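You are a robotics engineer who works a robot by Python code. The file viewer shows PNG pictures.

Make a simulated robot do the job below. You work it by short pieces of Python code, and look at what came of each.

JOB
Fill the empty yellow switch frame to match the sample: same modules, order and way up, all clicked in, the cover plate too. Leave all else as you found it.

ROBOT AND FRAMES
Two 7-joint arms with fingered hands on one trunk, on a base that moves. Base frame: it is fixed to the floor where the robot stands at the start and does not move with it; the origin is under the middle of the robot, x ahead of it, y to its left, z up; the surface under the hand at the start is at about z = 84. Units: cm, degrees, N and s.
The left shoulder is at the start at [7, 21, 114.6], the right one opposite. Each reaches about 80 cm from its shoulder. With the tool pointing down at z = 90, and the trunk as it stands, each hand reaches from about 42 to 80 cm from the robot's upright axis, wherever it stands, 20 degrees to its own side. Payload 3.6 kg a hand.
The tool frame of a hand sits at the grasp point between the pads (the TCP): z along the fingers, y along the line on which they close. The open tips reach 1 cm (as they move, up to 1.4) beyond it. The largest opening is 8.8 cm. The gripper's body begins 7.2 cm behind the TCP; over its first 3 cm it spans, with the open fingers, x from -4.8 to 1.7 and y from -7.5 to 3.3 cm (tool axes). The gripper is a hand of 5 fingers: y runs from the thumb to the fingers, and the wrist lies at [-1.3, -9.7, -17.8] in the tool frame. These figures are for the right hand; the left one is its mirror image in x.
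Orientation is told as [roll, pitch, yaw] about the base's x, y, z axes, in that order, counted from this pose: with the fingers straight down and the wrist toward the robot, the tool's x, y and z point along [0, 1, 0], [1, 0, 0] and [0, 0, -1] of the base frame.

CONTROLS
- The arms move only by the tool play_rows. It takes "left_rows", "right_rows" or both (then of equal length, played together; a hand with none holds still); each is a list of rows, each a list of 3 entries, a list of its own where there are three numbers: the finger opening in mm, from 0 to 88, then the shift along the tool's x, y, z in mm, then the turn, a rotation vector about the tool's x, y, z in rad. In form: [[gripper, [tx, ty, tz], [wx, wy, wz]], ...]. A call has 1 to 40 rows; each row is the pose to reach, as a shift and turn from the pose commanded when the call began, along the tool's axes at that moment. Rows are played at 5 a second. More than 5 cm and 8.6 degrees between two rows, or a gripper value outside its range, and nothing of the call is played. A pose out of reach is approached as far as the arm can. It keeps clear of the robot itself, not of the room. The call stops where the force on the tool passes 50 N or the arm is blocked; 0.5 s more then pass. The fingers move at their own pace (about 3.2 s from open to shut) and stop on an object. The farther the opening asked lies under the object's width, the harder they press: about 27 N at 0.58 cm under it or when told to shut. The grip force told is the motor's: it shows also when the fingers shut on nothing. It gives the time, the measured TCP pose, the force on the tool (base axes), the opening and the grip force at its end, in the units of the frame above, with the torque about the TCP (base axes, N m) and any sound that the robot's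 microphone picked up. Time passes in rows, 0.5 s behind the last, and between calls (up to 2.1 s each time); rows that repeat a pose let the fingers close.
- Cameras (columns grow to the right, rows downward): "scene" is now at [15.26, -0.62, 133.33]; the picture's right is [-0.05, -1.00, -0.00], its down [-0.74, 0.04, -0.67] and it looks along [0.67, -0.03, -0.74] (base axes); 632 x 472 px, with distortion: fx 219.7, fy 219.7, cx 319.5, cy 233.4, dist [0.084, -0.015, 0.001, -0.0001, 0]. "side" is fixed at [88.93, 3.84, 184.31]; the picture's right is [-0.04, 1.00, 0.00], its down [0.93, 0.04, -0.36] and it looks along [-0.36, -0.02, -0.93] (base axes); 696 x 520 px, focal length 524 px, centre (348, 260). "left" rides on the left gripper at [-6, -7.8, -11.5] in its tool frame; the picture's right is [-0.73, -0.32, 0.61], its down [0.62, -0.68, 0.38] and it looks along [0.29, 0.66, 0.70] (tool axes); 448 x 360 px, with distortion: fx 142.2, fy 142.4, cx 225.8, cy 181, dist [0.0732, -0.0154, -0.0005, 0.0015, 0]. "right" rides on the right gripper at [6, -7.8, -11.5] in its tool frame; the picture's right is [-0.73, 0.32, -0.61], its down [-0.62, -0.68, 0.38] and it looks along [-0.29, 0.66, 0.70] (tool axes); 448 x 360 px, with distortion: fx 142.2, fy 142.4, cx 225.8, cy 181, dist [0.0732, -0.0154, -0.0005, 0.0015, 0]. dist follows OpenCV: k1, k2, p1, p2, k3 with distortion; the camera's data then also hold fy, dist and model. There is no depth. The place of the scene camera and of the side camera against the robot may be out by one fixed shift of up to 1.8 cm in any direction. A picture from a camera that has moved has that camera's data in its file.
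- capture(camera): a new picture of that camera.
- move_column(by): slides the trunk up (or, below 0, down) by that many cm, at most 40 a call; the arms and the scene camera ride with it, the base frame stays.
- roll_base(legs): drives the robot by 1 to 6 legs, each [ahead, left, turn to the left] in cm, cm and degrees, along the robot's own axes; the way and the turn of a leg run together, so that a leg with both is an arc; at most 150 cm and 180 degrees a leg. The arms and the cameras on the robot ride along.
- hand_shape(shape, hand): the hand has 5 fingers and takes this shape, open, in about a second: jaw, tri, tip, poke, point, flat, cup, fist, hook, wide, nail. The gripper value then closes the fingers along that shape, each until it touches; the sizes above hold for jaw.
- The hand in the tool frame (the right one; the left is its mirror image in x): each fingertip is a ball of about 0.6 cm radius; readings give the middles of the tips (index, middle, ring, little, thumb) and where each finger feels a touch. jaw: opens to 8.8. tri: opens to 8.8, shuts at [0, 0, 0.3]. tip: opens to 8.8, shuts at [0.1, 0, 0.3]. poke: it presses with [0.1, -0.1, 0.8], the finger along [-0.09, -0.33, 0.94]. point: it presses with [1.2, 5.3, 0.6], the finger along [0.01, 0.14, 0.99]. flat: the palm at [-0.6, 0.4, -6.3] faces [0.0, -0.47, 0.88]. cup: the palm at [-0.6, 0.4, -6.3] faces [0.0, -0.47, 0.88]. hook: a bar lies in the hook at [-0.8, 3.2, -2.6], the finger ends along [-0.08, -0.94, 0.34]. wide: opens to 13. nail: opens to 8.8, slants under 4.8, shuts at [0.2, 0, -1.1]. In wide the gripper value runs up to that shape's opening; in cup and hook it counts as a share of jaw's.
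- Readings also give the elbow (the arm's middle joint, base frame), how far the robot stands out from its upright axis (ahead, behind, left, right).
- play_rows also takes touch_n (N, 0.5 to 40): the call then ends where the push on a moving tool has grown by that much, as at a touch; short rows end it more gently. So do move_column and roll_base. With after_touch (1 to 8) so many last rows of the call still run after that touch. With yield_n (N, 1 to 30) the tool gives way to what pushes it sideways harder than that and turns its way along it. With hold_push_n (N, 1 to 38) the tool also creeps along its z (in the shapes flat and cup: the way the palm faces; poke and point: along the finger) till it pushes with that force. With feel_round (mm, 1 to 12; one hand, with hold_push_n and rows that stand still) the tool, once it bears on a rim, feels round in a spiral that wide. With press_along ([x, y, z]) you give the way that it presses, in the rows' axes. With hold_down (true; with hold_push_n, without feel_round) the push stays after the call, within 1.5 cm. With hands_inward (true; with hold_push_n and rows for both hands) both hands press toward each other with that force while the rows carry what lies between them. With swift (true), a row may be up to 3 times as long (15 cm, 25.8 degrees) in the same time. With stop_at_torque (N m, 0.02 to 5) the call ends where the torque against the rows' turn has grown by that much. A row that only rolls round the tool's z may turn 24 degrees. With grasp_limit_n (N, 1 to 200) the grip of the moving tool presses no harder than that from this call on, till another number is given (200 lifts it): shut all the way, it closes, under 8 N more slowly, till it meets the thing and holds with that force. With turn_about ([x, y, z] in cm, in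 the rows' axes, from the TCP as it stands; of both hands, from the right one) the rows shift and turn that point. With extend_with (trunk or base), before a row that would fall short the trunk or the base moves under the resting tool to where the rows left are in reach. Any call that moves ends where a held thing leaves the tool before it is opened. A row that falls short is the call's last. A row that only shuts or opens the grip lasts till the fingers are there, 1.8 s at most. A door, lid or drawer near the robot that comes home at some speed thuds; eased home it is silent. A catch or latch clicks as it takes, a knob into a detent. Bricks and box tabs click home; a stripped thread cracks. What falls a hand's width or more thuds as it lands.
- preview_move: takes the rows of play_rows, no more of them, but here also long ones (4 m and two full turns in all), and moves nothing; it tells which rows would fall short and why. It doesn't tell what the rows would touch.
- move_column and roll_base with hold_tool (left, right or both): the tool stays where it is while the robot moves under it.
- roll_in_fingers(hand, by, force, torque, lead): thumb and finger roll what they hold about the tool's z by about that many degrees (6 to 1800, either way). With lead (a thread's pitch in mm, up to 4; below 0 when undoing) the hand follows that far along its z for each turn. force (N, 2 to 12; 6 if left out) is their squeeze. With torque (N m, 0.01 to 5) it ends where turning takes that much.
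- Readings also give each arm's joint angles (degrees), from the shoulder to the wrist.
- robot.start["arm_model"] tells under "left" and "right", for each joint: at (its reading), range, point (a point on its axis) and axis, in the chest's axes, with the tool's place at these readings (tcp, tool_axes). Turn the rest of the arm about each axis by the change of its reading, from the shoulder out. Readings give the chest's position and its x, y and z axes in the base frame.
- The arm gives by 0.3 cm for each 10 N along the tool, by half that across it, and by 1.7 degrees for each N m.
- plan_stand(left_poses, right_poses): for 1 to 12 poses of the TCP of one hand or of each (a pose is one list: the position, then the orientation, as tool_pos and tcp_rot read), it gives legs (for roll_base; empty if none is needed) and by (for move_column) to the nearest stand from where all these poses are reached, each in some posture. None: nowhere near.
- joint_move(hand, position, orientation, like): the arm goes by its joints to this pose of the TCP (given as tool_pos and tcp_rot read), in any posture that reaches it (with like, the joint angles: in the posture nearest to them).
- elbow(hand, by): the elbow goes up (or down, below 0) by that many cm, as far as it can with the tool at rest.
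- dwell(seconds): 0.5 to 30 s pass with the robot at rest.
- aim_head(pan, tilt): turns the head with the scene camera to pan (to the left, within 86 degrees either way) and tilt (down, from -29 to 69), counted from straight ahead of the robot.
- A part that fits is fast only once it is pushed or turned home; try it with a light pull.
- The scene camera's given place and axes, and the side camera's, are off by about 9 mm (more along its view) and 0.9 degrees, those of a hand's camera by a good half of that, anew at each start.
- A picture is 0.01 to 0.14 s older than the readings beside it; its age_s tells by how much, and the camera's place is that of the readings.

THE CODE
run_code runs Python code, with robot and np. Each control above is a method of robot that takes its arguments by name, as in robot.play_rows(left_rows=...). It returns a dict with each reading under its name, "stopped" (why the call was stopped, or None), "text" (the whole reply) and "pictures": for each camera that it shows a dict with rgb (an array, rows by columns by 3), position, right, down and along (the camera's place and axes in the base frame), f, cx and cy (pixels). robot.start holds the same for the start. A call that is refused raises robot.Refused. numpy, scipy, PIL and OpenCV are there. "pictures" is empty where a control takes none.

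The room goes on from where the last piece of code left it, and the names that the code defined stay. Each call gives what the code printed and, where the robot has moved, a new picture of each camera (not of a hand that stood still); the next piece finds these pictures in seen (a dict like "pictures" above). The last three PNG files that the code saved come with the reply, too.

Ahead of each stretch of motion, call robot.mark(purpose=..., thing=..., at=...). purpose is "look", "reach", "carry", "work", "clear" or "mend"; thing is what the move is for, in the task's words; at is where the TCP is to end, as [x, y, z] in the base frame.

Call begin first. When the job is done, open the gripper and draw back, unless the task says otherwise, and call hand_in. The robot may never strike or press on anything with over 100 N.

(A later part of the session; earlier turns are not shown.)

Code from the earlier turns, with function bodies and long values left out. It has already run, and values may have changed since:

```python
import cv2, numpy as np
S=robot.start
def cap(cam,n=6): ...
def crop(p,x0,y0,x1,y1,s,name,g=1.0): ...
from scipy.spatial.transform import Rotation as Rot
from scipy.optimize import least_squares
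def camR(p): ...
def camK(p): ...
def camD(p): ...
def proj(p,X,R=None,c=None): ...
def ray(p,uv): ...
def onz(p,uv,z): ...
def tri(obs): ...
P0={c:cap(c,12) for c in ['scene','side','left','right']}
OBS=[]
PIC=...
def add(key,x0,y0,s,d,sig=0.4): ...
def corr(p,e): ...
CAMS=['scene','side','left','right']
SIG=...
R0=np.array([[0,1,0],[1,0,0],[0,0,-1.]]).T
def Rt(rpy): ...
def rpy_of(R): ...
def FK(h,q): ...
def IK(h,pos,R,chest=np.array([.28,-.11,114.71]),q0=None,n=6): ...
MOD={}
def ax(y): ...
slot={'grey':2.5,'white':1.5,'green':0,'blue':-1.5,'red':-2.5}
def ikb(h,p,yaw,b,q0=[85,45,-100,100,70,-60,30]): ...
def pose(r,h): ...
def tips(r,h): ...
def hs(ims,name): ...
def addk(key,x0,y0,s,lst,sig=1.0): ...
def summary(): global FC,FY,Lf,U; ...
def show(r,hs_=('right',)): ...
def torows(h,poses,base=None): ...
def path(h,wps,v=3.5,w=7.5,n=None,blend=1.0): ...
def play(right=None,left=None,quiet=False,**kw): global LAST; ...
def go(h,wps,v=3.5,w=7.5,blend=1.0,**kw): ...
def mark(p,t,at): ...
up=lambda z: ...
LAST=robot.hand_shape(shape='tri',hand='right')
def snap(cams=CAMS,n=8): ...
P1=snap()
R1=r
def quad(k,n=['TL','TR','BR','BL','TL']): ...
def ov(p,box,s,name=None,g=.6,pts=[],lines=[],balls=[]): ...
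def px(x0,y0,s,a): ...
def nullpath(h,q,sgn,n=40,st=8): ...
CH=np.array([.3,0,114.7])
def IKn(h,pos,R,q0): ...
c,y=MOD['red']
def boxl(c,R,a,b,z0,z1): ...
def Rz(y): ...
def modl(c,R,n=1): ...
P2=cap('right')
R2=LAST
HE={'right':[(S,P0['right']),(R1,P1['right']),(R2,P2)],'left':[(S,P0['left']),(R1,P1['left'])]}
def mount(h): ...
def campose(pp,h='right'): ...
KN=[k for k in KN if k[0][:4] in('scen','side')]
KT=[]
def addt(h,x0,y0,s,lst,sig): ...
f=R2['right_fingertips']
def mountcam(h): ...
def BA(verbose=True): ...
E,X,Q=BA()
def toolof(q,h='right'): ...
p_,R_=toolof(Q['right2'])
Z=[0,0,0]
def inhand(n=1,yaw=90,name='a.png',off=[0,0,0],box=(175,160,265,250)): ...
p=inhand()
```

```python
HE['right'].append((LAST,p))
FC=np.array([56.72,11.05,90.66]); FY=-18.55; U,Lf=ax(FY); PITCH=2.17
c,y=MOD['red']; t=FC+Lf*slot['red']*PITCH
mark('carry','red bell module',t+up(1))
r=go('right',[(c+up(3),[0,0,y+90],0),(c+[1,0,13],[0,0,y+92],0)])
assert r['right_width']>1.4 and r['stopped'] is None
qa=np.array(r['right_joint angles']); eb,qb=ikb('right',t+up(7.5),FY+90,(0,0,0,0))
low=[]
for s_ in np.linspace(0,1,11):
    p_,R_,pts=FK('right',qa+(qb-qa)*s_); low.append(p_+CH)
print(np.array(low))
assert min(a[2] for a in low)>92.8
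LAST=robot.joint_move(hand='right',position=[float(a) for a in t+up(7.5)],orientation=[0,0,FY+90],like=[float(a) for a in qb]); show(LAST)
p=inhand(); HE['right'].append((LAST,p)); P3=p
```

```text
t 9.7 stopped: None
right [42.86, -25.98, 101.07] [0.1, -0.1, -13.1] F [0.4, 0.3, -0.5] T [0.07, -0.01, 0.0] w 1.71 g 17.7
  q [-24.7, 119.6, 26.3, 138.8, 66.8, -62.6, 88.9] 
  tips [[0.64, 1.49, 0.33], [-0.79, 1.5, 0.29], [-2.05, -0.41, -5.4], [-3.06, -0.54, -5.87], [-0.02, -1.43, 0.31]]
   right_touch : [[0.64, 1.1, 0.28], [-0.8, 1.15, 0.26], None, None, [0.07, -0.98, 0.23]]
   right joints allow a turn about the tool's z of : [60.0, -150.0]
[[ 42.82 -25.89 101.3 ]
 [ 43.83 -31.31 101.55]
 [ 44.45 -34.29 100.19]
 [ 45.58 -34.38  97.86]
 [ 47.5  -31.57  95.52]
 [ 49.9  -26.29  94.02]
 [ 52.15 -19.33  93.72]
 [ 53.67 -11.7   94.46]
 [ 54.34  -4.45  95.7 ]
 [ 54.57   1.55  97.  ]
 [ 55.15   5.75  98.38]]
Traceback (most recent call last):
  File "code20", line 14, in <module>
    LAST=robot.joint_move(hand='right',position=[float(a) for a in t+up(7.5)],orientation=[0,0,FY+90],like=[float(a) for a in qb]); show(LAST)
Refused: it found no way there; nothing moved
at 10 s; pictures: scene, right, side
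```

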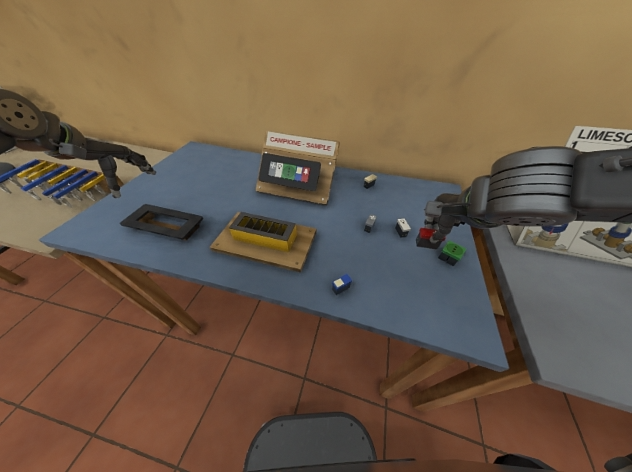

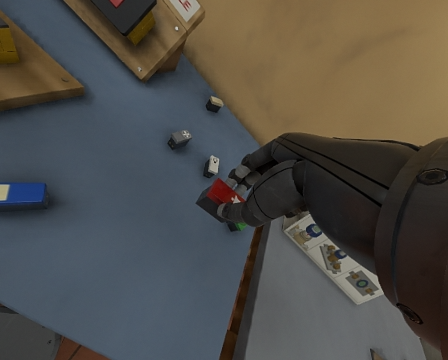

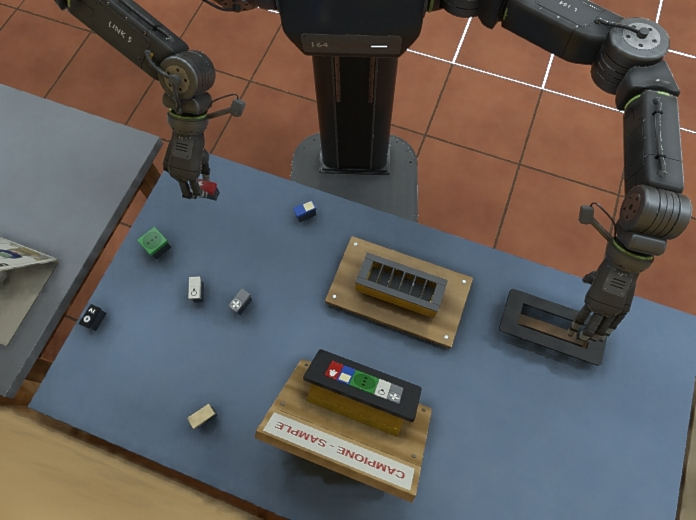

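```python
p=cap('right'); HE['right'].append((LAST,p)); P3=p
for sg in(1,-1):
    for o in nullpath('right',LAST['right_joint angles'],sg,n=8)[::2]: print(*o)
    print()
p0=np.array(LAST['right_tool_pos'])
def pv(ps): return robot.preview_move(right_rows=torows('right',ps))['text'].split('\n')[0][:110]
end=[(t+up(7),[0,0,FY+90],0),(t+up(1),[0,0,FY+90],0)]
print('direct',pv(end))
for d,o in [([0,0,0],[0,0,40]),([0,0,0],[0,0,70]),([5,0,0],[0,0,70]),([10,0,0],[0,0,30]),([2,-5,0],[0,0,30]),([5,-8,0],[0,0,30]),([4,5,0],[25,0,20]),([6,3,0],[20,0,10]),([6,3,0],[0,-20,30]),([6,10,0],[20,-15,30])]:
    print(d,o,pv([(p0+d,o,0)]+end))
```

```text
[-21. 123.  22. 139.  67. -59.  91.] [ 16.06 -45.97 130.32]
[-17. 132.  14. 139.  68. -50.  95.] [ 15.85 -43.22 134.14]
[-14. 142.   8. 139.  67. -40. 101.] [ 15.82 -39.63 137.63]
[-13. 151.   3. 139.  64. -31. 108.] [ 16.   -35.54 140.37]

[-28. 116.  31. 139.  66. -66.  87.] [ 16.37 -47.75 126.77]
[-37. 112.  42. 139.  65. -72.  84.] [ 16.69 -48.76 123.89]
[-47. 108.  53. 139.  64. -76.  82.] [ 16.98 -49.3  121.63]
[-57. 107.  65. 139.  64. -80.  81.] [ 17.23 -49.59 119.81]

direct right hand would fall short: row 1, 2 (row 1: joint 1, 2 at its end (1 is at the shoulder); short by 9.7 cm an
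[0, 0, 0] [0, 0, 40] right hand would fall short: row 2, 3 (row 2: joint 1, 2 at its end (1 is at the shoulder); short by 10.0 cm a
[0, 0, 0] [0, 0, 70] right hand would fall short: row 2, 3 (row 2: joint 1, 2 at its end (1 is at the shoulder); short by 10.1 cm a
[5, 0, 0] [0, 0, 70] right hand would fall short: row 2, 3 (row 2: joint 1, 2 at its end (1 is at the shoulder); short by 10.6 cm a
[10, 0, 0] [0, 0, 30] right hand would fall short: row 2, 3 (row 2: joint 1, 2 at its end (1 is at the shoulder); short by 11.1 cm a
[2, -5, 0] [0, 0, 30] right hand would fall short: row 2, 3 (row 2: joint 1, 2 at its end (1 is at the shoulder); short by 10.1 cm a
[5, -8, 0] [0, 0, 30] right hand would fall short: row 2, 3 (row 2: joint 1, 2 at its end (1 is at the shoulder); short by 10.6 cm a
[4, 5, 0] [25, 0, 20] right hand would fall short: row 2, 3 (row 2: joint 1, 2 at its end (1 is at the shoulder); short by 9.3 cm an
[6, 3, 0] [20, 0, 10] right hand would fall short: row 2, 3 (row 2: joint 1, 2 at its end (1 is at the shoulder); short by 9.5 cm an
[6, 3, 0] [0, -20, 30] right hand would fall short: row 2, 3 (row 2: joint 1, 2 at its end (1 is at the shoulder); short by 8.9 cm an
[6, 10, 0] [20, -15, 30] right hand would fall short: row 2, 3 (row 2: joint 1, 2 at its end (1 is at the shoulder); short by 8.5 cm an
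at 10 s; pictures: scene, side
```

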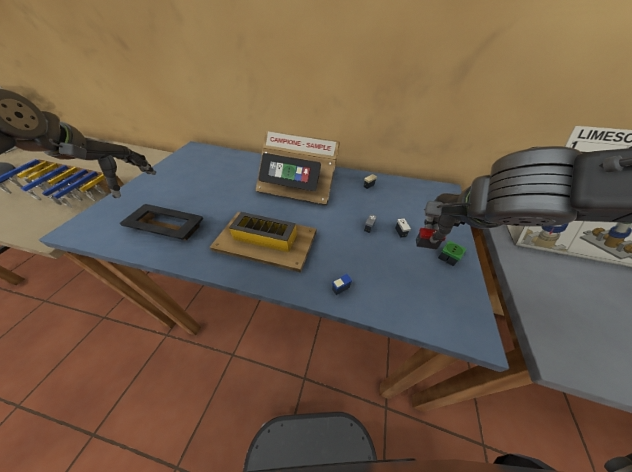

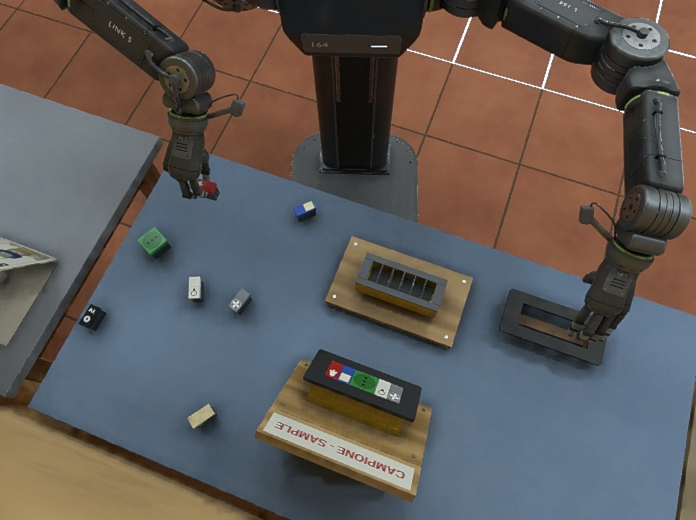

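```python
qa=np.array(LAST['right_joint angles'])
def jstat(qb):
    L=[FK('right',qa+(qb-qa)*s_) for s_ in np.linspace(0,1,21)]
    Pp=np.array([l[0]+CH for l in L]); tilt=max(np.degrees(np.arccos(-l[1][2,2])) for l in L)
    dev=np.linalg.norm(Pp-np.linspace(Pp[0],Pp[-1],21),axis=1).max()
    return np.round([Pp[:,2].min(),tilt,dev],1)
for tp,yy in [(t+up(7.5),FY+90),(np.array([50,-10,100]),40),(np.array([46,-20,100]),30),(np.array([45,-22,100]),60)]:
    eb,qb=ikb('right',tp,yy,(0,0,0,0)); print(tp,yy,qb,jstat(qb))
    for sg in (1,-1):
        for q_,el in nullpath('right',qb,sg,n=8)[1::2]: print('   ',q_,el,jstat(q_))
```

```text
[54.99  5.91 98.16] 71.45 [ 93.  19. -92.  81. 100. -53. -11.] [93.7 34.  18.9]
    [ 100.   18. -102.   81.  109.  -47.  -13.] [ 36.77 -27.85 119.18] [94.1 38.  17.5]
    [ 105.   17. -111.   81.  118.  -41.  -17.] [ 36.41 -27.11 121.85] [94.1 41.7 16. ]
code22:5: RuntimeWarning: invalid value encountered in arccos
  Pp=np.array([l[0]+CH for l in L]); tilt=max(np.degrees(np.arccos(-l[1][2,2])) for l in L)
    [ 111.   14. -119.   81.  129.  -36.  -22.] [ 35.95 -26.06 124.18] [94.9 46.4 14.8]
    [ 115.   12. -126.   81.  140.  -32.  -28.] [ 35.44 -24.83 126.12] [95.  50.6 13.7]
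    [ 86.  19. -82.  81.  92. -60. -10.] [ 37.02 -28.03 113.24] [93.1 30.3 20.3]
    [ 80.  17. -72.  81.  84. -67. -10.] [ 36.86 -27.36 110.21] [92.9 27.  21.8]
    [ 73.  15. -62.  81.  77. -74. -12.] [ 36.5  -26.16 107.27] [92.  23.9 23.1]
    [ 67.  11. -52.  81.  69. -80. -14.] [ 35.94 -24.42 104.56] [91.5 21.5 24.5]
[ 50 -10 100] 40 [102.  50. -98. 116.  78. -55.  32.] [98.3 22.6 12.4]
    [ 111.   49. -109.  116.   81.  -49.   33.] [ 28.26 -42.12 121.96] [98.3 25.9 11.5]
    [ 120.   46. -120.  116.   84.  -42.   35.] [ 27.87 -41.21 125.06] [98.5 30.3 10.7]
    [ 128.   42. -130.  116.   87.  -35.   36.] [ 27.42 -39.74 128.25] [98.7 34.4  9.7]
    [ 135.   36. -140.  116.   92.  -27.   36.] [ 26.91 -37.62 131.42] [98.6 39.9  8.8]
    [ 93.  50. -87. 116.  75. -61.  30.] [ 28.88 -42.68 116.  ] [98.2 19.4 13.1]
    [ 84.  49. -76. 116.  73. -67.  28.] [ 29.14 -42.38 113.02] [98.1 17.  13.7]
    [ 75.  47. -65. 116.  70. -73.  26.] [ 29.36 -41.68 109.96] [97.9 14.9 14.2]
    [ 66.  44. -54. 116.  66. -80.  23.] [ 29.54 -40.47 106.79] [97.4 12.2 14.8]
[ 46 -20 100] 30 [102.  70. -97. 127.  77. -58.  33.] [99.1 13.8 10.3]
    [ 112.   69. -109.  127.   78.  -54.   34.] [ 19.89 -48.64 119.02] [98.8 16.3 10.1]
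    [ 122.   68. -120.  127.   79.  -50.   35.] [ 19.73 -48.33 121.04] [98.9 18.7  9.8]
    [ 132.   65. -132.  127.   81.  -45.   36.] [ 19.58 -47.75 123.38] [98.7 22.4  9.2]
    [ 140.   60. -143.  127.   83.  -39.   38.] [ 19.45 -46.75 126.18] [98.3 26.9  8.4]
    [ 92.  70. -85. 127.  76. -62.  32.] [ 20.24 -48.8  115.41] [99.5 11.6 10.4]
    [ 81.  69. -74. 127.  75. -65.  31.] [ 20.44 -48.69 113.6 ] [99.  10.3 10.4]
    [ 71.  68. -62. 127.  73. -69.  30.] [ 20.69 -48.41 111.63] [99.3  8.2 10.4]
    [ 62.  65. -51. 127.  72. -74.  28.] [ 21.   -47.9  109.39] [99.3  7.1 10.4]
[ 45 -22 100] 60 [ 96.  73. -91. 118. 104. -58. -18.] [98.5 10.7 10.5]
    [ 106.   73. -103.  118.  106.  -55.  -19.] [ 18.63 -49.38 117.47] [98.1 12.3 10.4]
    [ 116.   72. -114.  118.  109.  -52.  -20.] [ 18.53 -49.22 119.08] [98.1 14.4 10.2]
    [ 126.   70. -126.  118.  112.  -48.  -22.] [ 18.45 -48.91 120.91] [97.9 16.8  9.9]
    [ 135.   67. -137.  118.  117.  -44.  -25.] [ 18.42 -48.37 123.05] [97.7 20.1  9.5]
    [ 86.  73. -79. 118. 102. -61. -17.] [ 18.91 -49.4  114.45] [99.   9.3 10.4]
    [ 76.  72. -68. 118. 100. -64. -16.] [ 19.09 -49.26 112.86] [98.9  8.7 10.3]
    [ 66.  70. -56. 118.  97. -68. -16.] [ 19.34 -48.98 111.08] [99.   7.6 10.3]
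    [ 57.  67. -44. 118.  95. -73. -15.] [ 19.68 -48.46 108.96] [99.4  7.4 10.2]
at 10 s; pictures: none, as the robot has not moved
```

```python
tp=np.array([49,-12,100.]); eb,qb=ikb('right',tp,38,(0,0,0,0)); print(qb,jstat(qb))
LAST=robot.joint_move(hand='right',position=[float(a) for a in tp],orientation=[0,0,38],like=[float(a) for a in qb]); show(LAST)
P4=cap('right'); HE['right'].append((LAST,P4))
assert LAST['right_width']>1.4
s_=pv([(t+up(6),[0,0,FY+90],0),(t+up(1),[0,0,FY+90],0)]); print(s_); assert 'every' in s_
r=go('right',[(t+up(6.5),[0,0,FY+90],0),(t+up(4.8),[0,0,FY+90],0)],v=3)
P5=snap(['right','side','scene','left']); R5=LAST; HE['right'].append((LAST,P5['right']))
def framel():
    R=Rz(FY); L=[boxl(FC,R,6.45,16.26,0,0)[0]]
    for k in np.arange(-2.5,3): L.append(boxl(FC+Lf*k*PITCH,R,3.91,1.95,0,0)[0])
    return L
ov(corr(P4,E['right']),(0,0,448,360),3,'a.png',lines=framel())
ov(corr(P5['right'],E['right']),(0,0,448,360),3,'b.png',lines=framel())
```

```text
[102.  54. -99. 119.  78. -55.  33.] [98.1 21.4 11.8]
Traceback (most recent call last):
  File "code23", line 3, in <module>
    LAST=robot.joint_move(hand='right',position=[float(a) for a in tp],orientation=[0,0,38],like=[float(a) for a in qb]); show(LAST)
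Refused: it found no way there; nothing moved
at 10 s; pictures: scene, side
```

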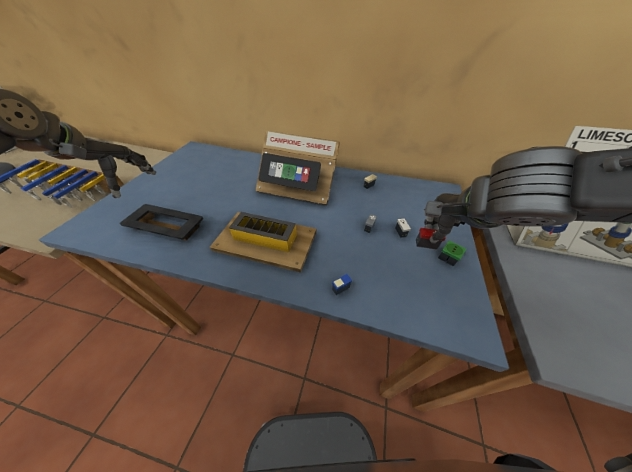

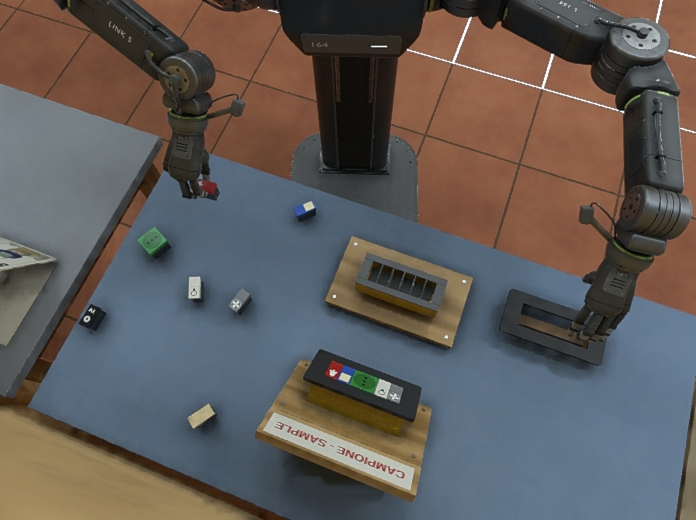

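```python
import time
t0=time.time()
for d,o in [([-3,0,0],[0,0,30]),([-3,0,0],[0,0,70]),([-6,0,0],[0,0,40]),([-6,0,0],[0,0,70]),([-6,5,0],[0,0,70]),([-8,8,0],[0,0,70]),([-3,-5,0],[0,0,30]),([-3,-8,0],[0,0,30]),([-3,-10,5],[0,0,0]),([-5,-5,0],[0,0,60]),([-3,0,0],[20,0,40]),([-3,0,0],[0,-20,40])]:
    print(d,o,pv([(p0+d,o,0)]+end))
print(time.time()-t0)
```

```text
[-3, 0, 0] [0, 0, 30] right hand would fall short: row 2, 3 (row 2: joint 1, 2 at its end (1 is at the shoulder); short by 9.7 cm an
[-3, 0, 0] [0, 0, 70] right hand would fall short: row 2, 3 (row 2: joint 1, 2 at its end (1 is at the shoulder); short by 10.0 cm a
[-6, 0, 0] [0, 0, 40] right hand would fall short: row 2, 3 (row 2: joint 1, 2 at its end (1 is at the shoulder); short by 9.8 cm an
[-6, 0, 0] [0, 0, 70] right hand would fall short: row 2, 3 (row 2: joint 1, 2 at its end (1 is at the shoulder); short by 9.9 cm an
[-6, 5, 0] [0, 0, 70] right hand would fall short: row 2, 3 (row 2: joint 1, 2 at its end (1 is at the shoulder); short by 9.8 cm an
[-8, 8, 0] [0, 0, 70] right hand would fall short: row 2, 3 (row 2: joint 1, 2 at its end (1 is at the shoulder); short by 9.9 cm an
[-3, -5, 0] [0, 0, 30] right hand would fall short: row 2, 3 (row 2: joint 1, 2 at its end (1 is at the shoulder); short by 9.9 cm an
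[-3, -8, 0] [0, 0, 30] every row is in reach
[-3, -10, 5] [0, 0, 0] right hand would fall short: row 2, 3 (row 2: joint 1, 2 at its end (1 is at the shoulder); short by 9.8 cm an
[-5, -5, 0] [0, 0, 60] every row is in reach
[-3, 0, 0] [20, 0, 40] right hand would fall short: row 2, 3 (row 2: joint 1, 2 at its end (1 is at the shoulder); short by 9.8 cm an
[-3, 0, 0] [0, -20, 40] every row is in reach
6.230619192123413
at 10 s; pictures: scene, side
```

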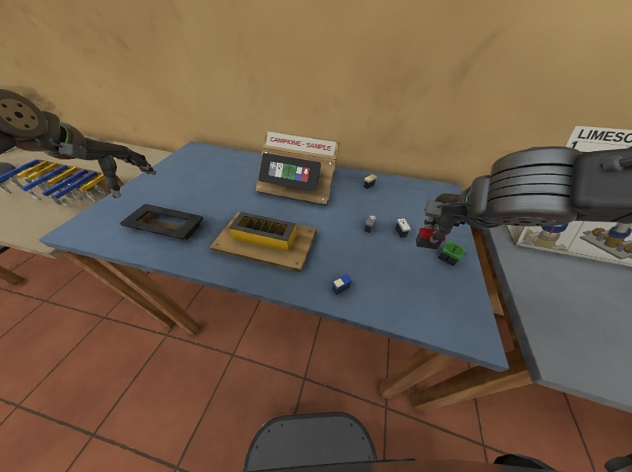

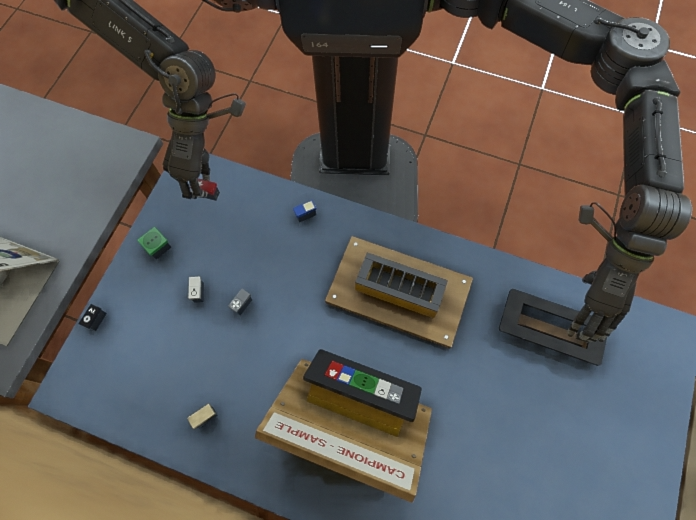

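```python
rows=torows('right',path('right',[(p0+[-4,-6,0],[0,-10,42],0),(t+up(7.5)-Lf*4,[0,0,FY+88],0),(t+up(5.2),[0,0,FY+90],0)],v=3.2,w=6.5,blend=1.5))
s_=robot.preview_move(right_rows=rows)['text']; print(len(rows),s_[:100]); assert 'every' in s_
mark('carry','red bell module',t+up(1))
r=play(right=rows)
P5=snap(['right','side','scene','left']); R5=LAST; HE['right'].append((LAST,P5['right']))
def framel():
    R=Rz(FY); L=[boxl(FC,R,6.45,16.26,0,0)[0]]
    for k in np.arange(-2.5,3): L.append(boxl(FC+Lf*k*PITCH,R,3.91,1.95,0,0)[0])
    return L
ov(corr(P5['right'],E['right']),(150,120,300,270),7,'b.png',lines=framel())
ov(corr(P5['right'],E['right']),(150,120,300,270),7,'a.png')
```

```text
24 every row is in reach
right fingertips at the last pose, as now bent (base frame): [[54.9, 7.6, 95.1
t 15.1 stopped: None
right [54.95, 6.01, 95.28] [-0.1, 0.5, 71.6] F [-0.2, 0.2, -0.9] T [0.01, -0.01, -0.03] w 1.7 g 18.0
  q [74.4, 16.6, -69.5, 81.9, 79.4, -67.1, -11.7] 
  tips [[0.61, 1.42, 0.27], [-0.79, 1.5, 0.29], [-2.05, -0.41, -5.53], [-3.05, -0.4, -6.01], [-0.02, -1.43, 0.31]]
   right_touch : [[0.57, 1.11, 0.36], [-0.85, 1.03, 0.25], None, None, [0.0, -0.98, 0.16]]
   right joints allow a turn about the tool's z of : [120.0, -50.0]
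at 15 s; pictures: scene, right, side, b.png, a.png
```

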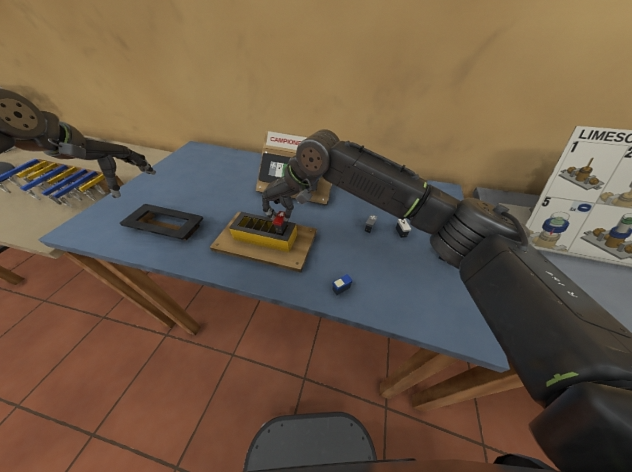

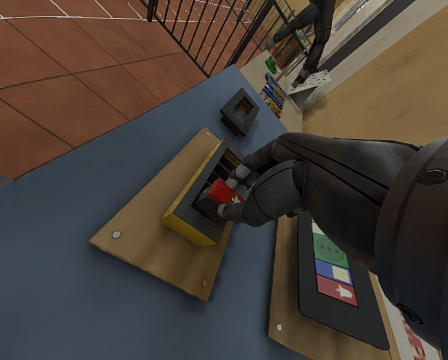

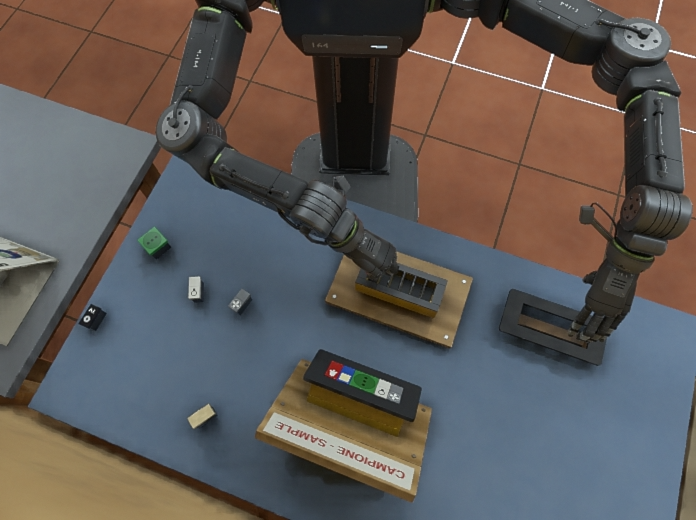

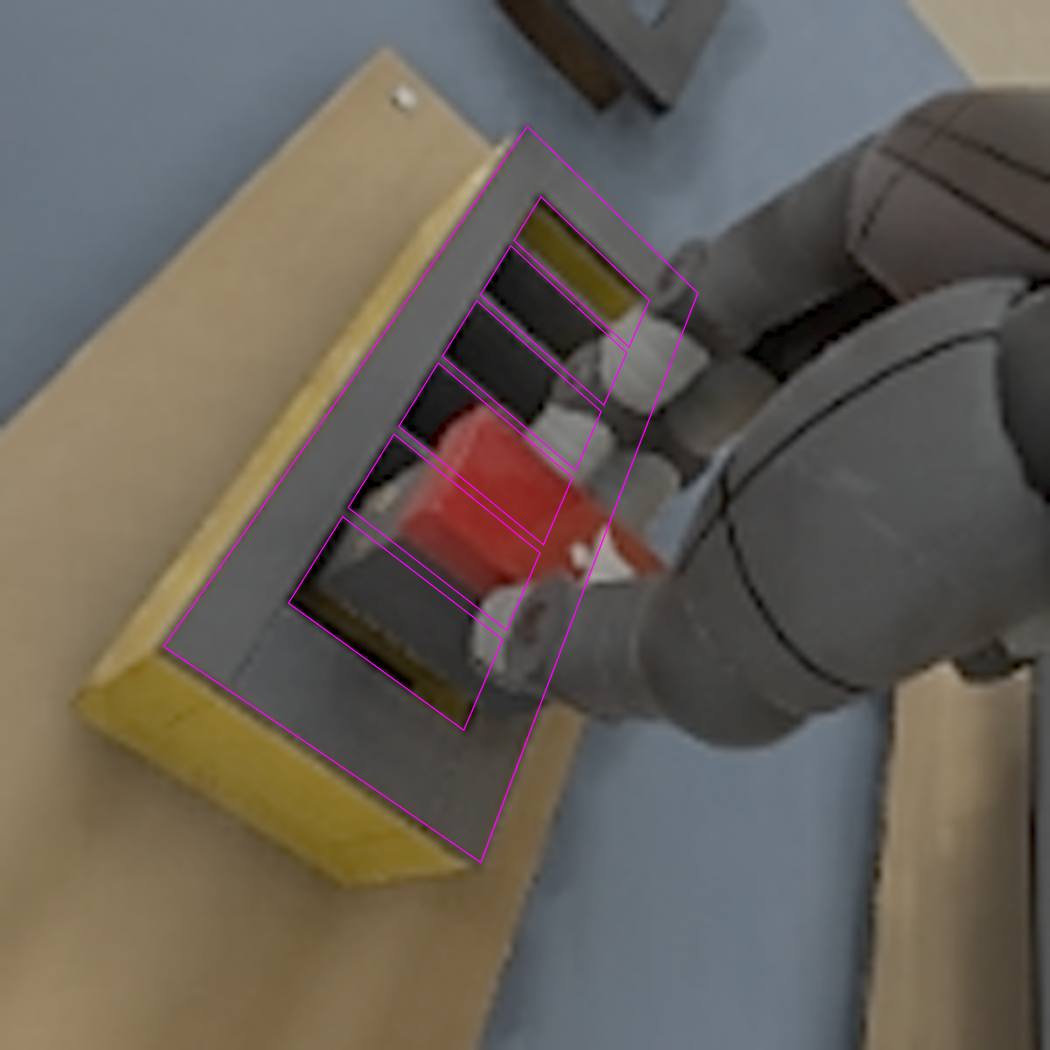

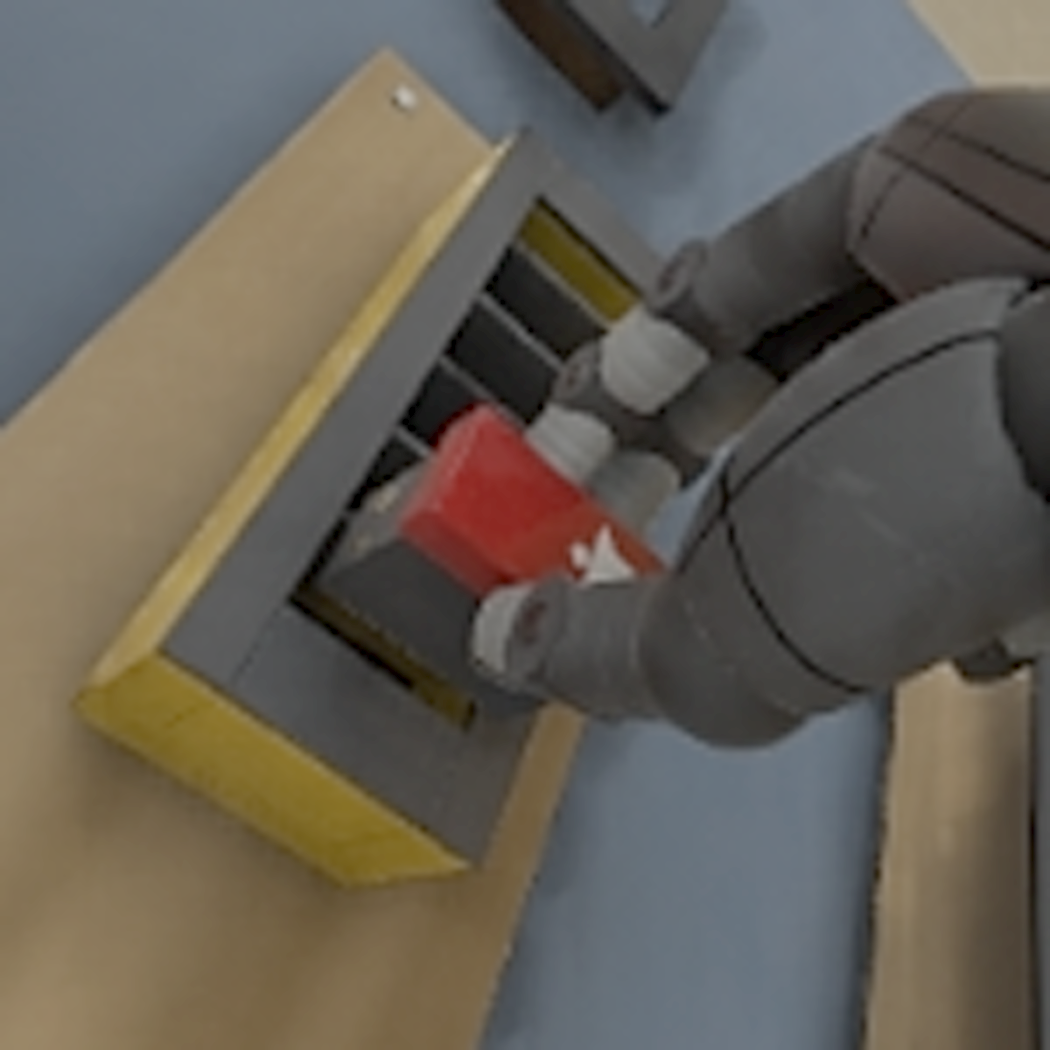

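```python
PIC['right5']=('right',P5['right'])
add('right5',150,120,7,dict(sNL=(403,97),bNL=(386,45),fNL=(524,128),oNL=(541,196),fNR=(163,648),oNR=(289,600),oFR=(467,732),fFR=(480,864)),.4)
hs([ov(P3,(188,170,252,232),11),ov(P5['right'],(188,170,252,232),11)],'a.png')
ov(P5['right'],(80,220,300,345),6,'b.png')
p_,R_=campose(P5['right'])
hs([ov(corr(P5['scene'],E['scene']),(255,195,305,250),14,lines=framel()+modl(p_,R_@R0.T@Rz(-90))),ov(P5['scene'],(255,195,305,250),14)],'c.png')
```

```text
at 15 s; pictures: a.png, b.png, c.png
```

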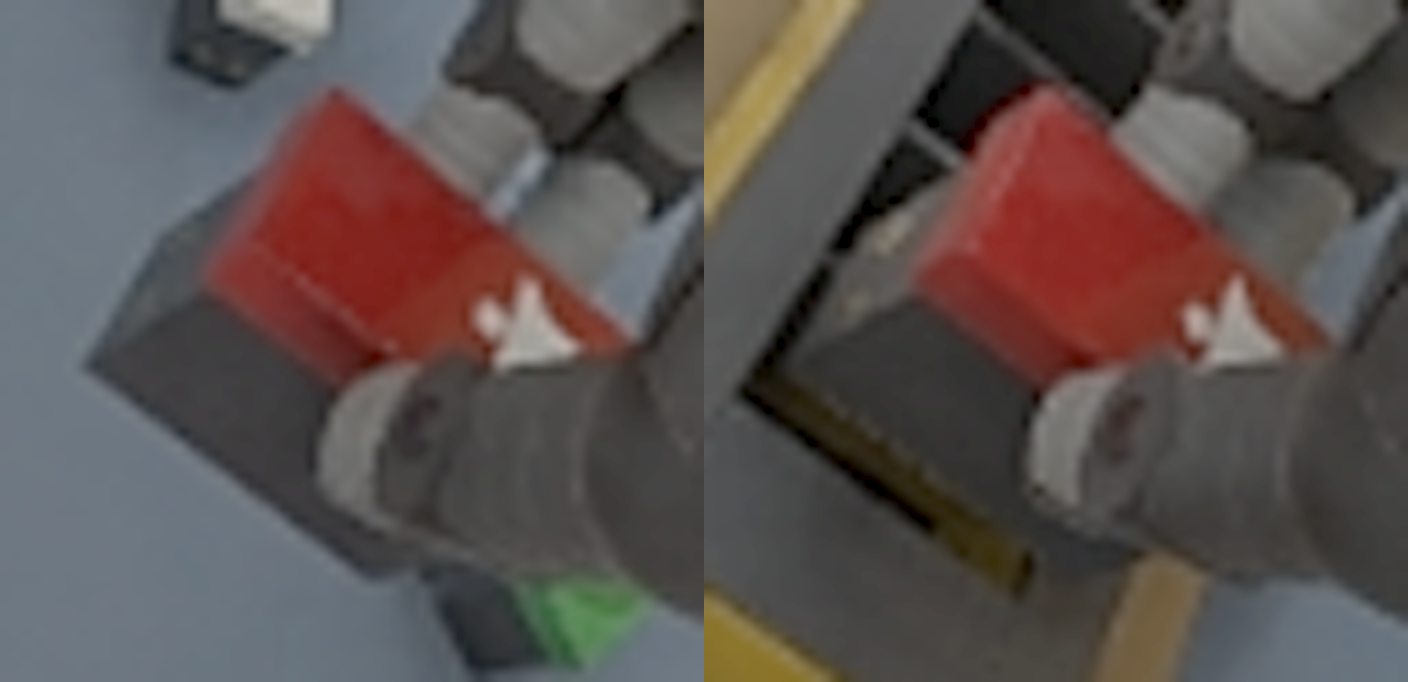

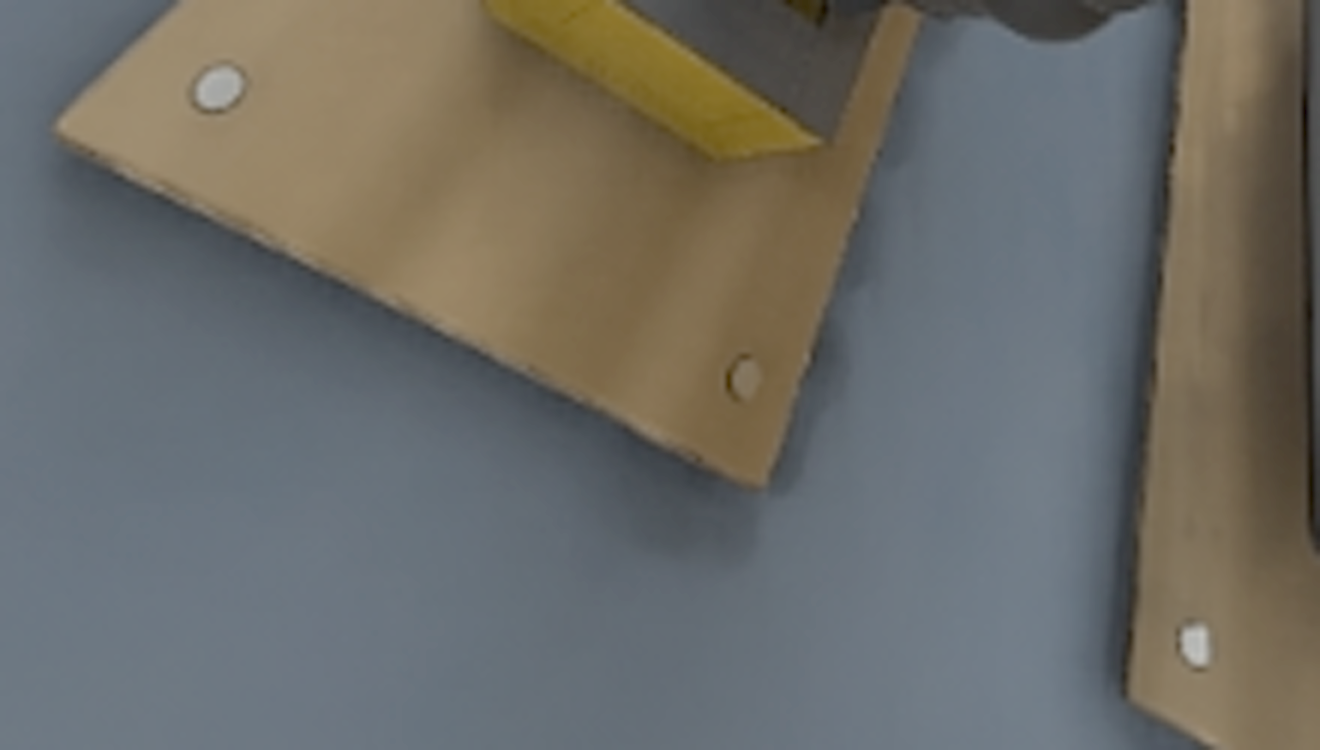

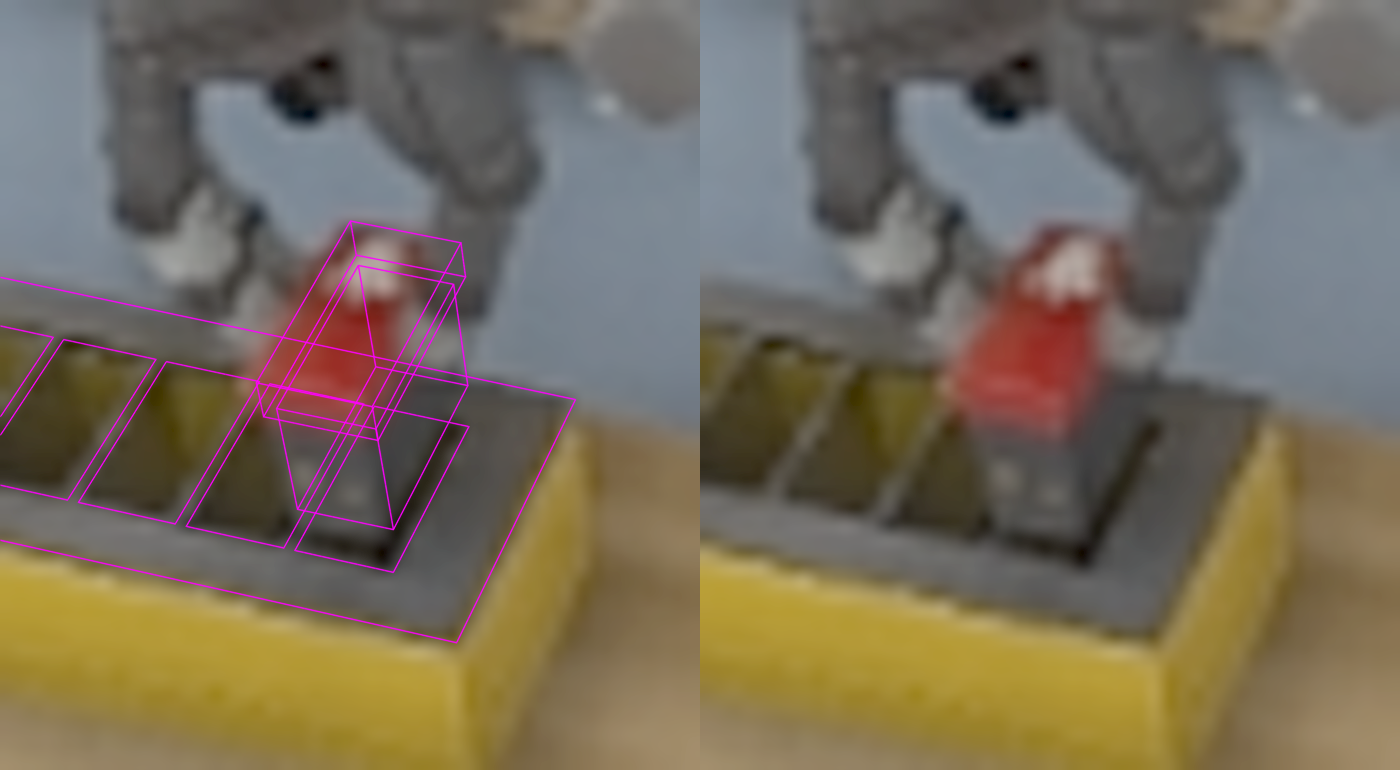

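```python
add('right5',80,220,6,dict(sNR=(218,88),sFR=(744,378),mNR=(1195,645)),.3)
add('right5',80,220,6,dict(bNR=(49,127),bFR=(765,492)),.5)
E,X,Q=BA(); summary()
DIM=np.array([4.38,2.14,.85,3.8,1.85,3.5])
def mpt(n,D=None,nw=1):
    D=DIM if D is None else D
    sx=1 if n[1]=='T' else -1; sy=1 if n[2]=='L' else -1; ex=(nw-1)*PITCH
    return {'t':[sx*D[0]/2,sy*(D[1]+ex)/2,0],'l':[sx*D[0]/2,sy*(D[1]+ex)/2,-D[2]],'b':[sx*D[3]/2,sy*(D[4]+ex)/2,-D[5]]}[n[0]]
o1=(170,160,12,dict(tBL=(362,370),tBR=(256,535),tTL=(671,620),lBR=(220,566),bBR=(136,629),bTR=(417,829)))
o2=(175,160,11,dict(tBL=(470,185),tBR=(378,355),tTL=(792,455),lBR=(335,385),bBR=(219,467)))
o5=(188,170,11,dict(tBL=(339,82),tBR=(248,250),lBR=(206,282),lBL=(284,122),bBR=(85,370),bBL=(160,238),bTR=(373,584)))
def rs(q,o,c,R,D=None,nw=1): return np.concatenate([proj(q,c+R@mpt(n,D,nw))[0]-px(*o[:3],a) for n,a in o[3].items()])/.4
pt,Rtool=toolof(Q['right5'])
def f(v):
    D=v[:6]; c=v[6:9]; R=Rz(v[9]); ch=pt+Rtool@v[10:13]; Rh=Rtool@Rot.from_rotvec(np.radians(v[13:16])).as_matrix()@R0.T@Rz(-90)
    return np.r_[rs(Q['right1'],o1,c,R,D),rs(Q['right2'],o2,c,R,D),rs(Q['right5'],o5,ch,Rh,D),(D-DIM)/[.05,.05,.2,.15,.15,.3],(c-MOD['red'][0])/.08,(v[9]-MOD['red'][1]),(v[10:13]-[0,.04,0])/[.2,.06,.08],v[13:16]/[2,1,2]]
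s=least_squares(f,np.r_[DIM,MOD['red'][0],MOD['red'][1],np.zeros(6)]); v=s.x; print(v,np.sqrt(np.mean(s.fun**2)))
DIM=v[:6]
FC=np.mean([X[a+b] for a in 'of' for b in['FL','FR','NL','NR']],0)
ch=pt+Rtool@v[10:13]; Rh=Rtool@Rot.from_rotvec(np.radians(v[13:16])).as_matrix()@R0.T@Rz(-90)
t=FC+Lf*slot['red']*PITCH
print('tool',pt,rpy_of(Rtool)); print('top',(ch-t)@Rz(FY),'bottom',(ch+Rh@[0,0,-DIM[5]]-t)@Rz(FY),'rot',Rot.from_matrix(Rz(FY).T@Rh).as_euler('xyz',degrees=True))
for n in ['oNR','oFR','oNL','oFL']: print(n,(X[n]-t)@Rz(FY))
```

```text
rms 0.6213126965370739
scene [ 0.84  0.13 -0.87] [-0.51  0.81 -0.42]
side [-0.4  -0.36 -0.49] [-0.12 -0.55  0.46]
left [-0.38  0.13  0.46] [-0.09  0.31  0.17]
right [-0.48  1.1   0.19] [ 0.07 -0.45  0.2 ]
   scene0 [ 0.  0. -0.] [-0.01  0.01 -0.01]
   side0 [-0. -0. -0.] [-0.   -0.01  0.01]
   left0 [-0.   -0.07  0.  ] [0.06 0.02 0.02]
   right0 [ 0.02 -0.08  0.01] [0.04 0.02 0.04]
   right1 [-0.07  0.   -0.09] [ 0.03 -0.03  0.02]
   left1 [ 0.05  0.01 -0.02] [-0.02  0.03 -0.01]
   right2 [0.04 0.07 0.02] [-0.05 -0.02 -0.03]
   right5 [-0.01  0.01  0.01] [ 0.01  0.01 -0.03]
grey [ 60.69 -19.96  87.8 ] -30.4 4.35 2.06
white [ 58.45 -29.02  87.81] 5.1 4.52 2.2
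green [ 48.78 -39.05  87.8 ] -45.0 4.36 4.35
blue [40.53 -8.71 87.8 ] 116.9 4.26 2.11
red [ 41.95 -26.07  87.8 ] -104.8 4.39 2.14
o [56.72 11.05 90.66] -18.51 3.92 12.79
f [56.71 11.02 90.65] -18.6 6.46 16.25
s [56.68 11.05 85.9 ] -18.52 11.99 22.94
b [56.68 11.07 85.77] -18.52 14.85 25.86
w [63.36 40.34 87.19] -18.47 4.39 13.22
[   4.39    2.14    0.83    3.99    1.84    3.55   41.94  -26.07   87.81 -104.73    0.      0.1    -0.04    0.74    0.24   -0.18] 0.5177489256576233
tool [55.02  5.8  95.26] [-0.05  0.46 71.74]
top [0.05 0.02 4.65] bottom [ 0.04 -0.05  1.09] rot [-1.19  0.19  0.47]
oNR [-1.97 -0.93  0.01]
oFR [ 1.98 -0.98  0.02]
oNL [-1.95 11.82 -0.  ]
oFL [ 1.95 11.84  0.01]
at 15 s; pictures: none, as the robot has not moved
```

```python
def rel(Rtool,g,dw,rw=(0,0,0)):
    return [float(g),[float(a) for a in Rtool.T@np.array(dw,float)*10],[float(a) for a in Rtool.T@np.array(rw,float)]]
def insert_rows(pt,Rtool,ch,Rh,t,zs,gain=.8,g=0):
    rw=Rot.from_matrix(Rz(FY)@Rh.T).as_rotvec()*gain; dR=Rot.from_rotvec(rw).as_matrix()
    b=dR@(ch+Rh@[0,0,-DIM[5]]-pt)
    return [rel(Rtool,g,t+up(z)-b-pt,rw) for z in zs]
mark('carry','red bell module',t+up(.9))
r=play(right=insert_rows(pt,Rtool,ch,Rh,t,[.75,.45,.2,0,-.2,-.45,-.75,-1.1,-1.45,-1.8,-2.1,-2.35,-2.55,-2.7]),touch_n=4)
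p=cap('right'); HE['right'].append((LAST,p)); print(campose(p)[0]-t)
ov(corr(p,E['right']),(150,140,280,270),8,'a.png')
```

```text
t 17.7 stopped: stopped in row 10 (right hand): the force on the tool changed by as much as was asked; the commanded pose now lies on the row's line, as far along as the tool got
right [55.1, 5.97, 93.12] [-0.2, -0.5, 71.2] F [-1.1, 0.1, -3.2] T [-0.01, 0.02, 0.02] w 1.57 g 17.8
  q [71.7, 17.3, -69.8, 82.6, 77.5, -64.4, -11.9] 
  tips [[0.68, 1.35, 0.3], [-0.79, 1.5, 0.29], [-2.05, -0.41, -5.53], [-3.05, -0.4, -6.01], [-0.02, -1.43, 0.31]]
   right_touch : [[0.64, 1.11, 0.28], [-0.81, 1.08, 0.31], None, None, [-0.01, -1.08, 0.21]]
   right joints allow a turn about the tool's z of : [130.0, -50.0]
   stopped in row 10 (right hand) : the force on the tool changed by as much as was asked; the commanded pose now lies on the row's line, as far along as the tool got
[ 0.19 -0.09  2.42]
at 18 s; pictures: scene, right, side, a.png
```

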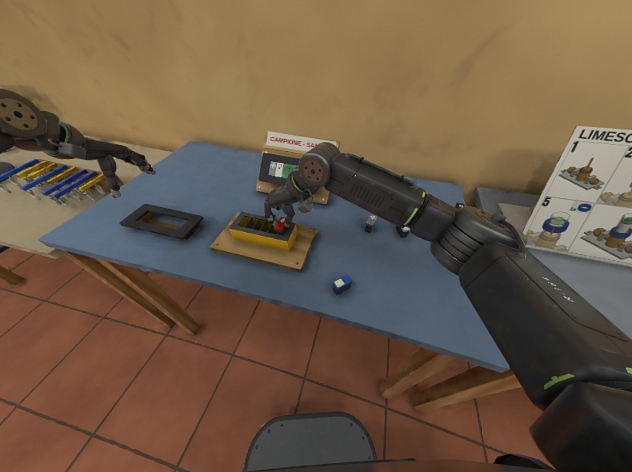

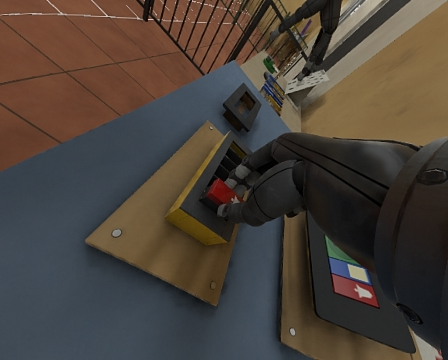

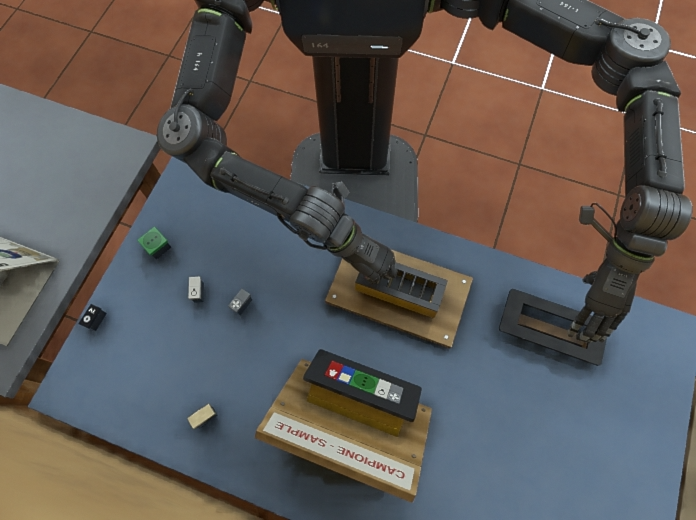

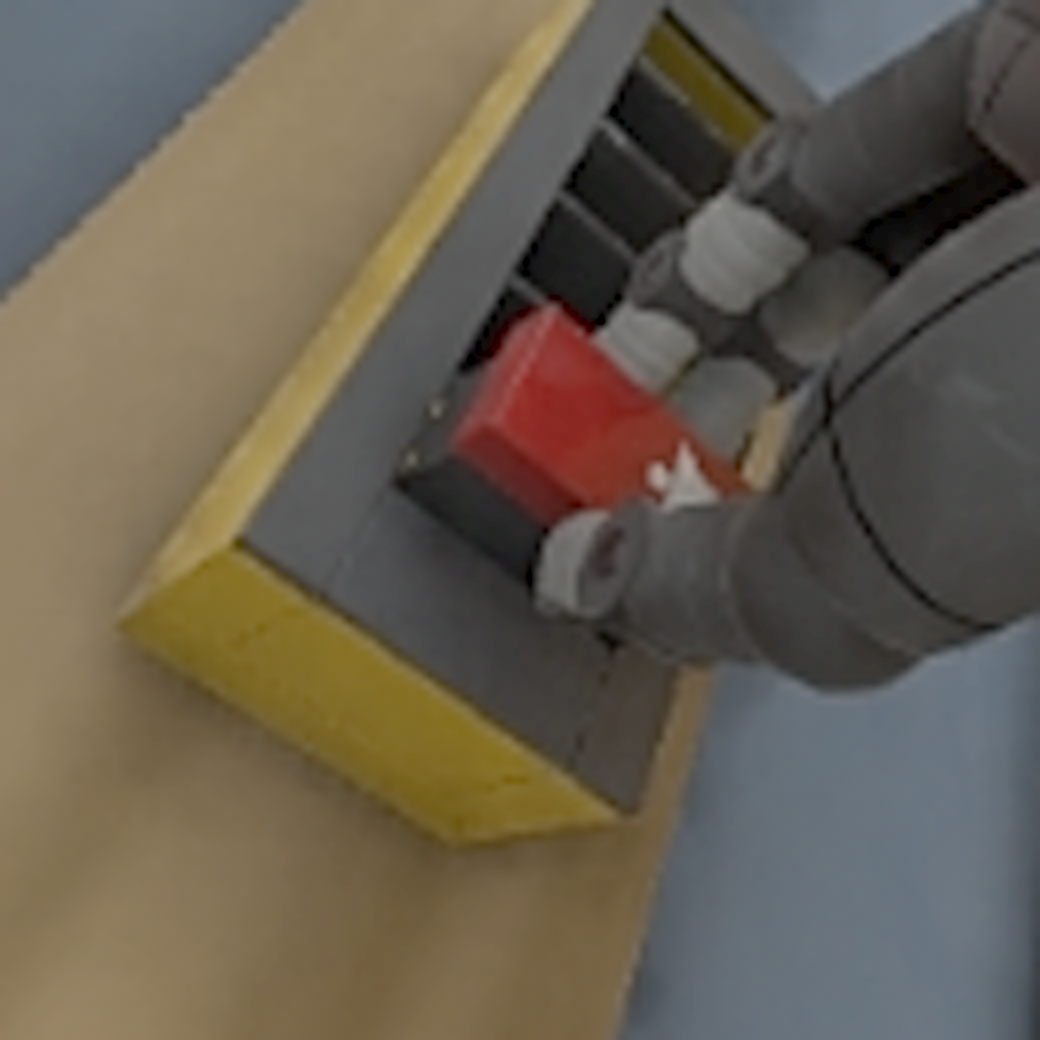

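```python
mark('work','red bell module',t+up(.85))
Rtool=campose(p)[1]
r=play(right=[rel(Rtool,0,[-.08,.03,-z]) for z in [.2,.45,.7,.9,1.1,1.25,1.4,1.5,1.6,1.7]],touch_n=14)
p=cap('right'); HE['right'].append((LAST,p)); print(campose(p)[0]-t)
ov(corr(p,E['right']),(150,140,280,270),8,'a.png')
```

```text
t 20.1 stopped: None
right [54.93, 6.02, 92.05] [-0.5, -0.7, 71.1] F [-2.2, -1.6, 8.3] T [-0.04, 0.02, -0.01] w 1.71 g 18.2
  q [70.6, 17.0, -70.1, 81.8, 76.8, -63.3, -12.8] 
  tips [[0.68, 1.35, 0.3], [-0.76, 1.33, 0.33], [-2.05, -0.41, -5.53], [-3.05, -0.4, -6.01], [-0.02, -1.43, 0.31]]
   right_touch : [[0.74, 1.1, 0.32], [-0.87, 1.19, 0.4], None, None, [-0.02, -1.15, 0.21]]
   right joints allow a turn about the tool's z of : [130.0, -50.0]
[ 0.02 -0.05  1.43]
at 20 s; pictures: scene, right, side, a.png
```

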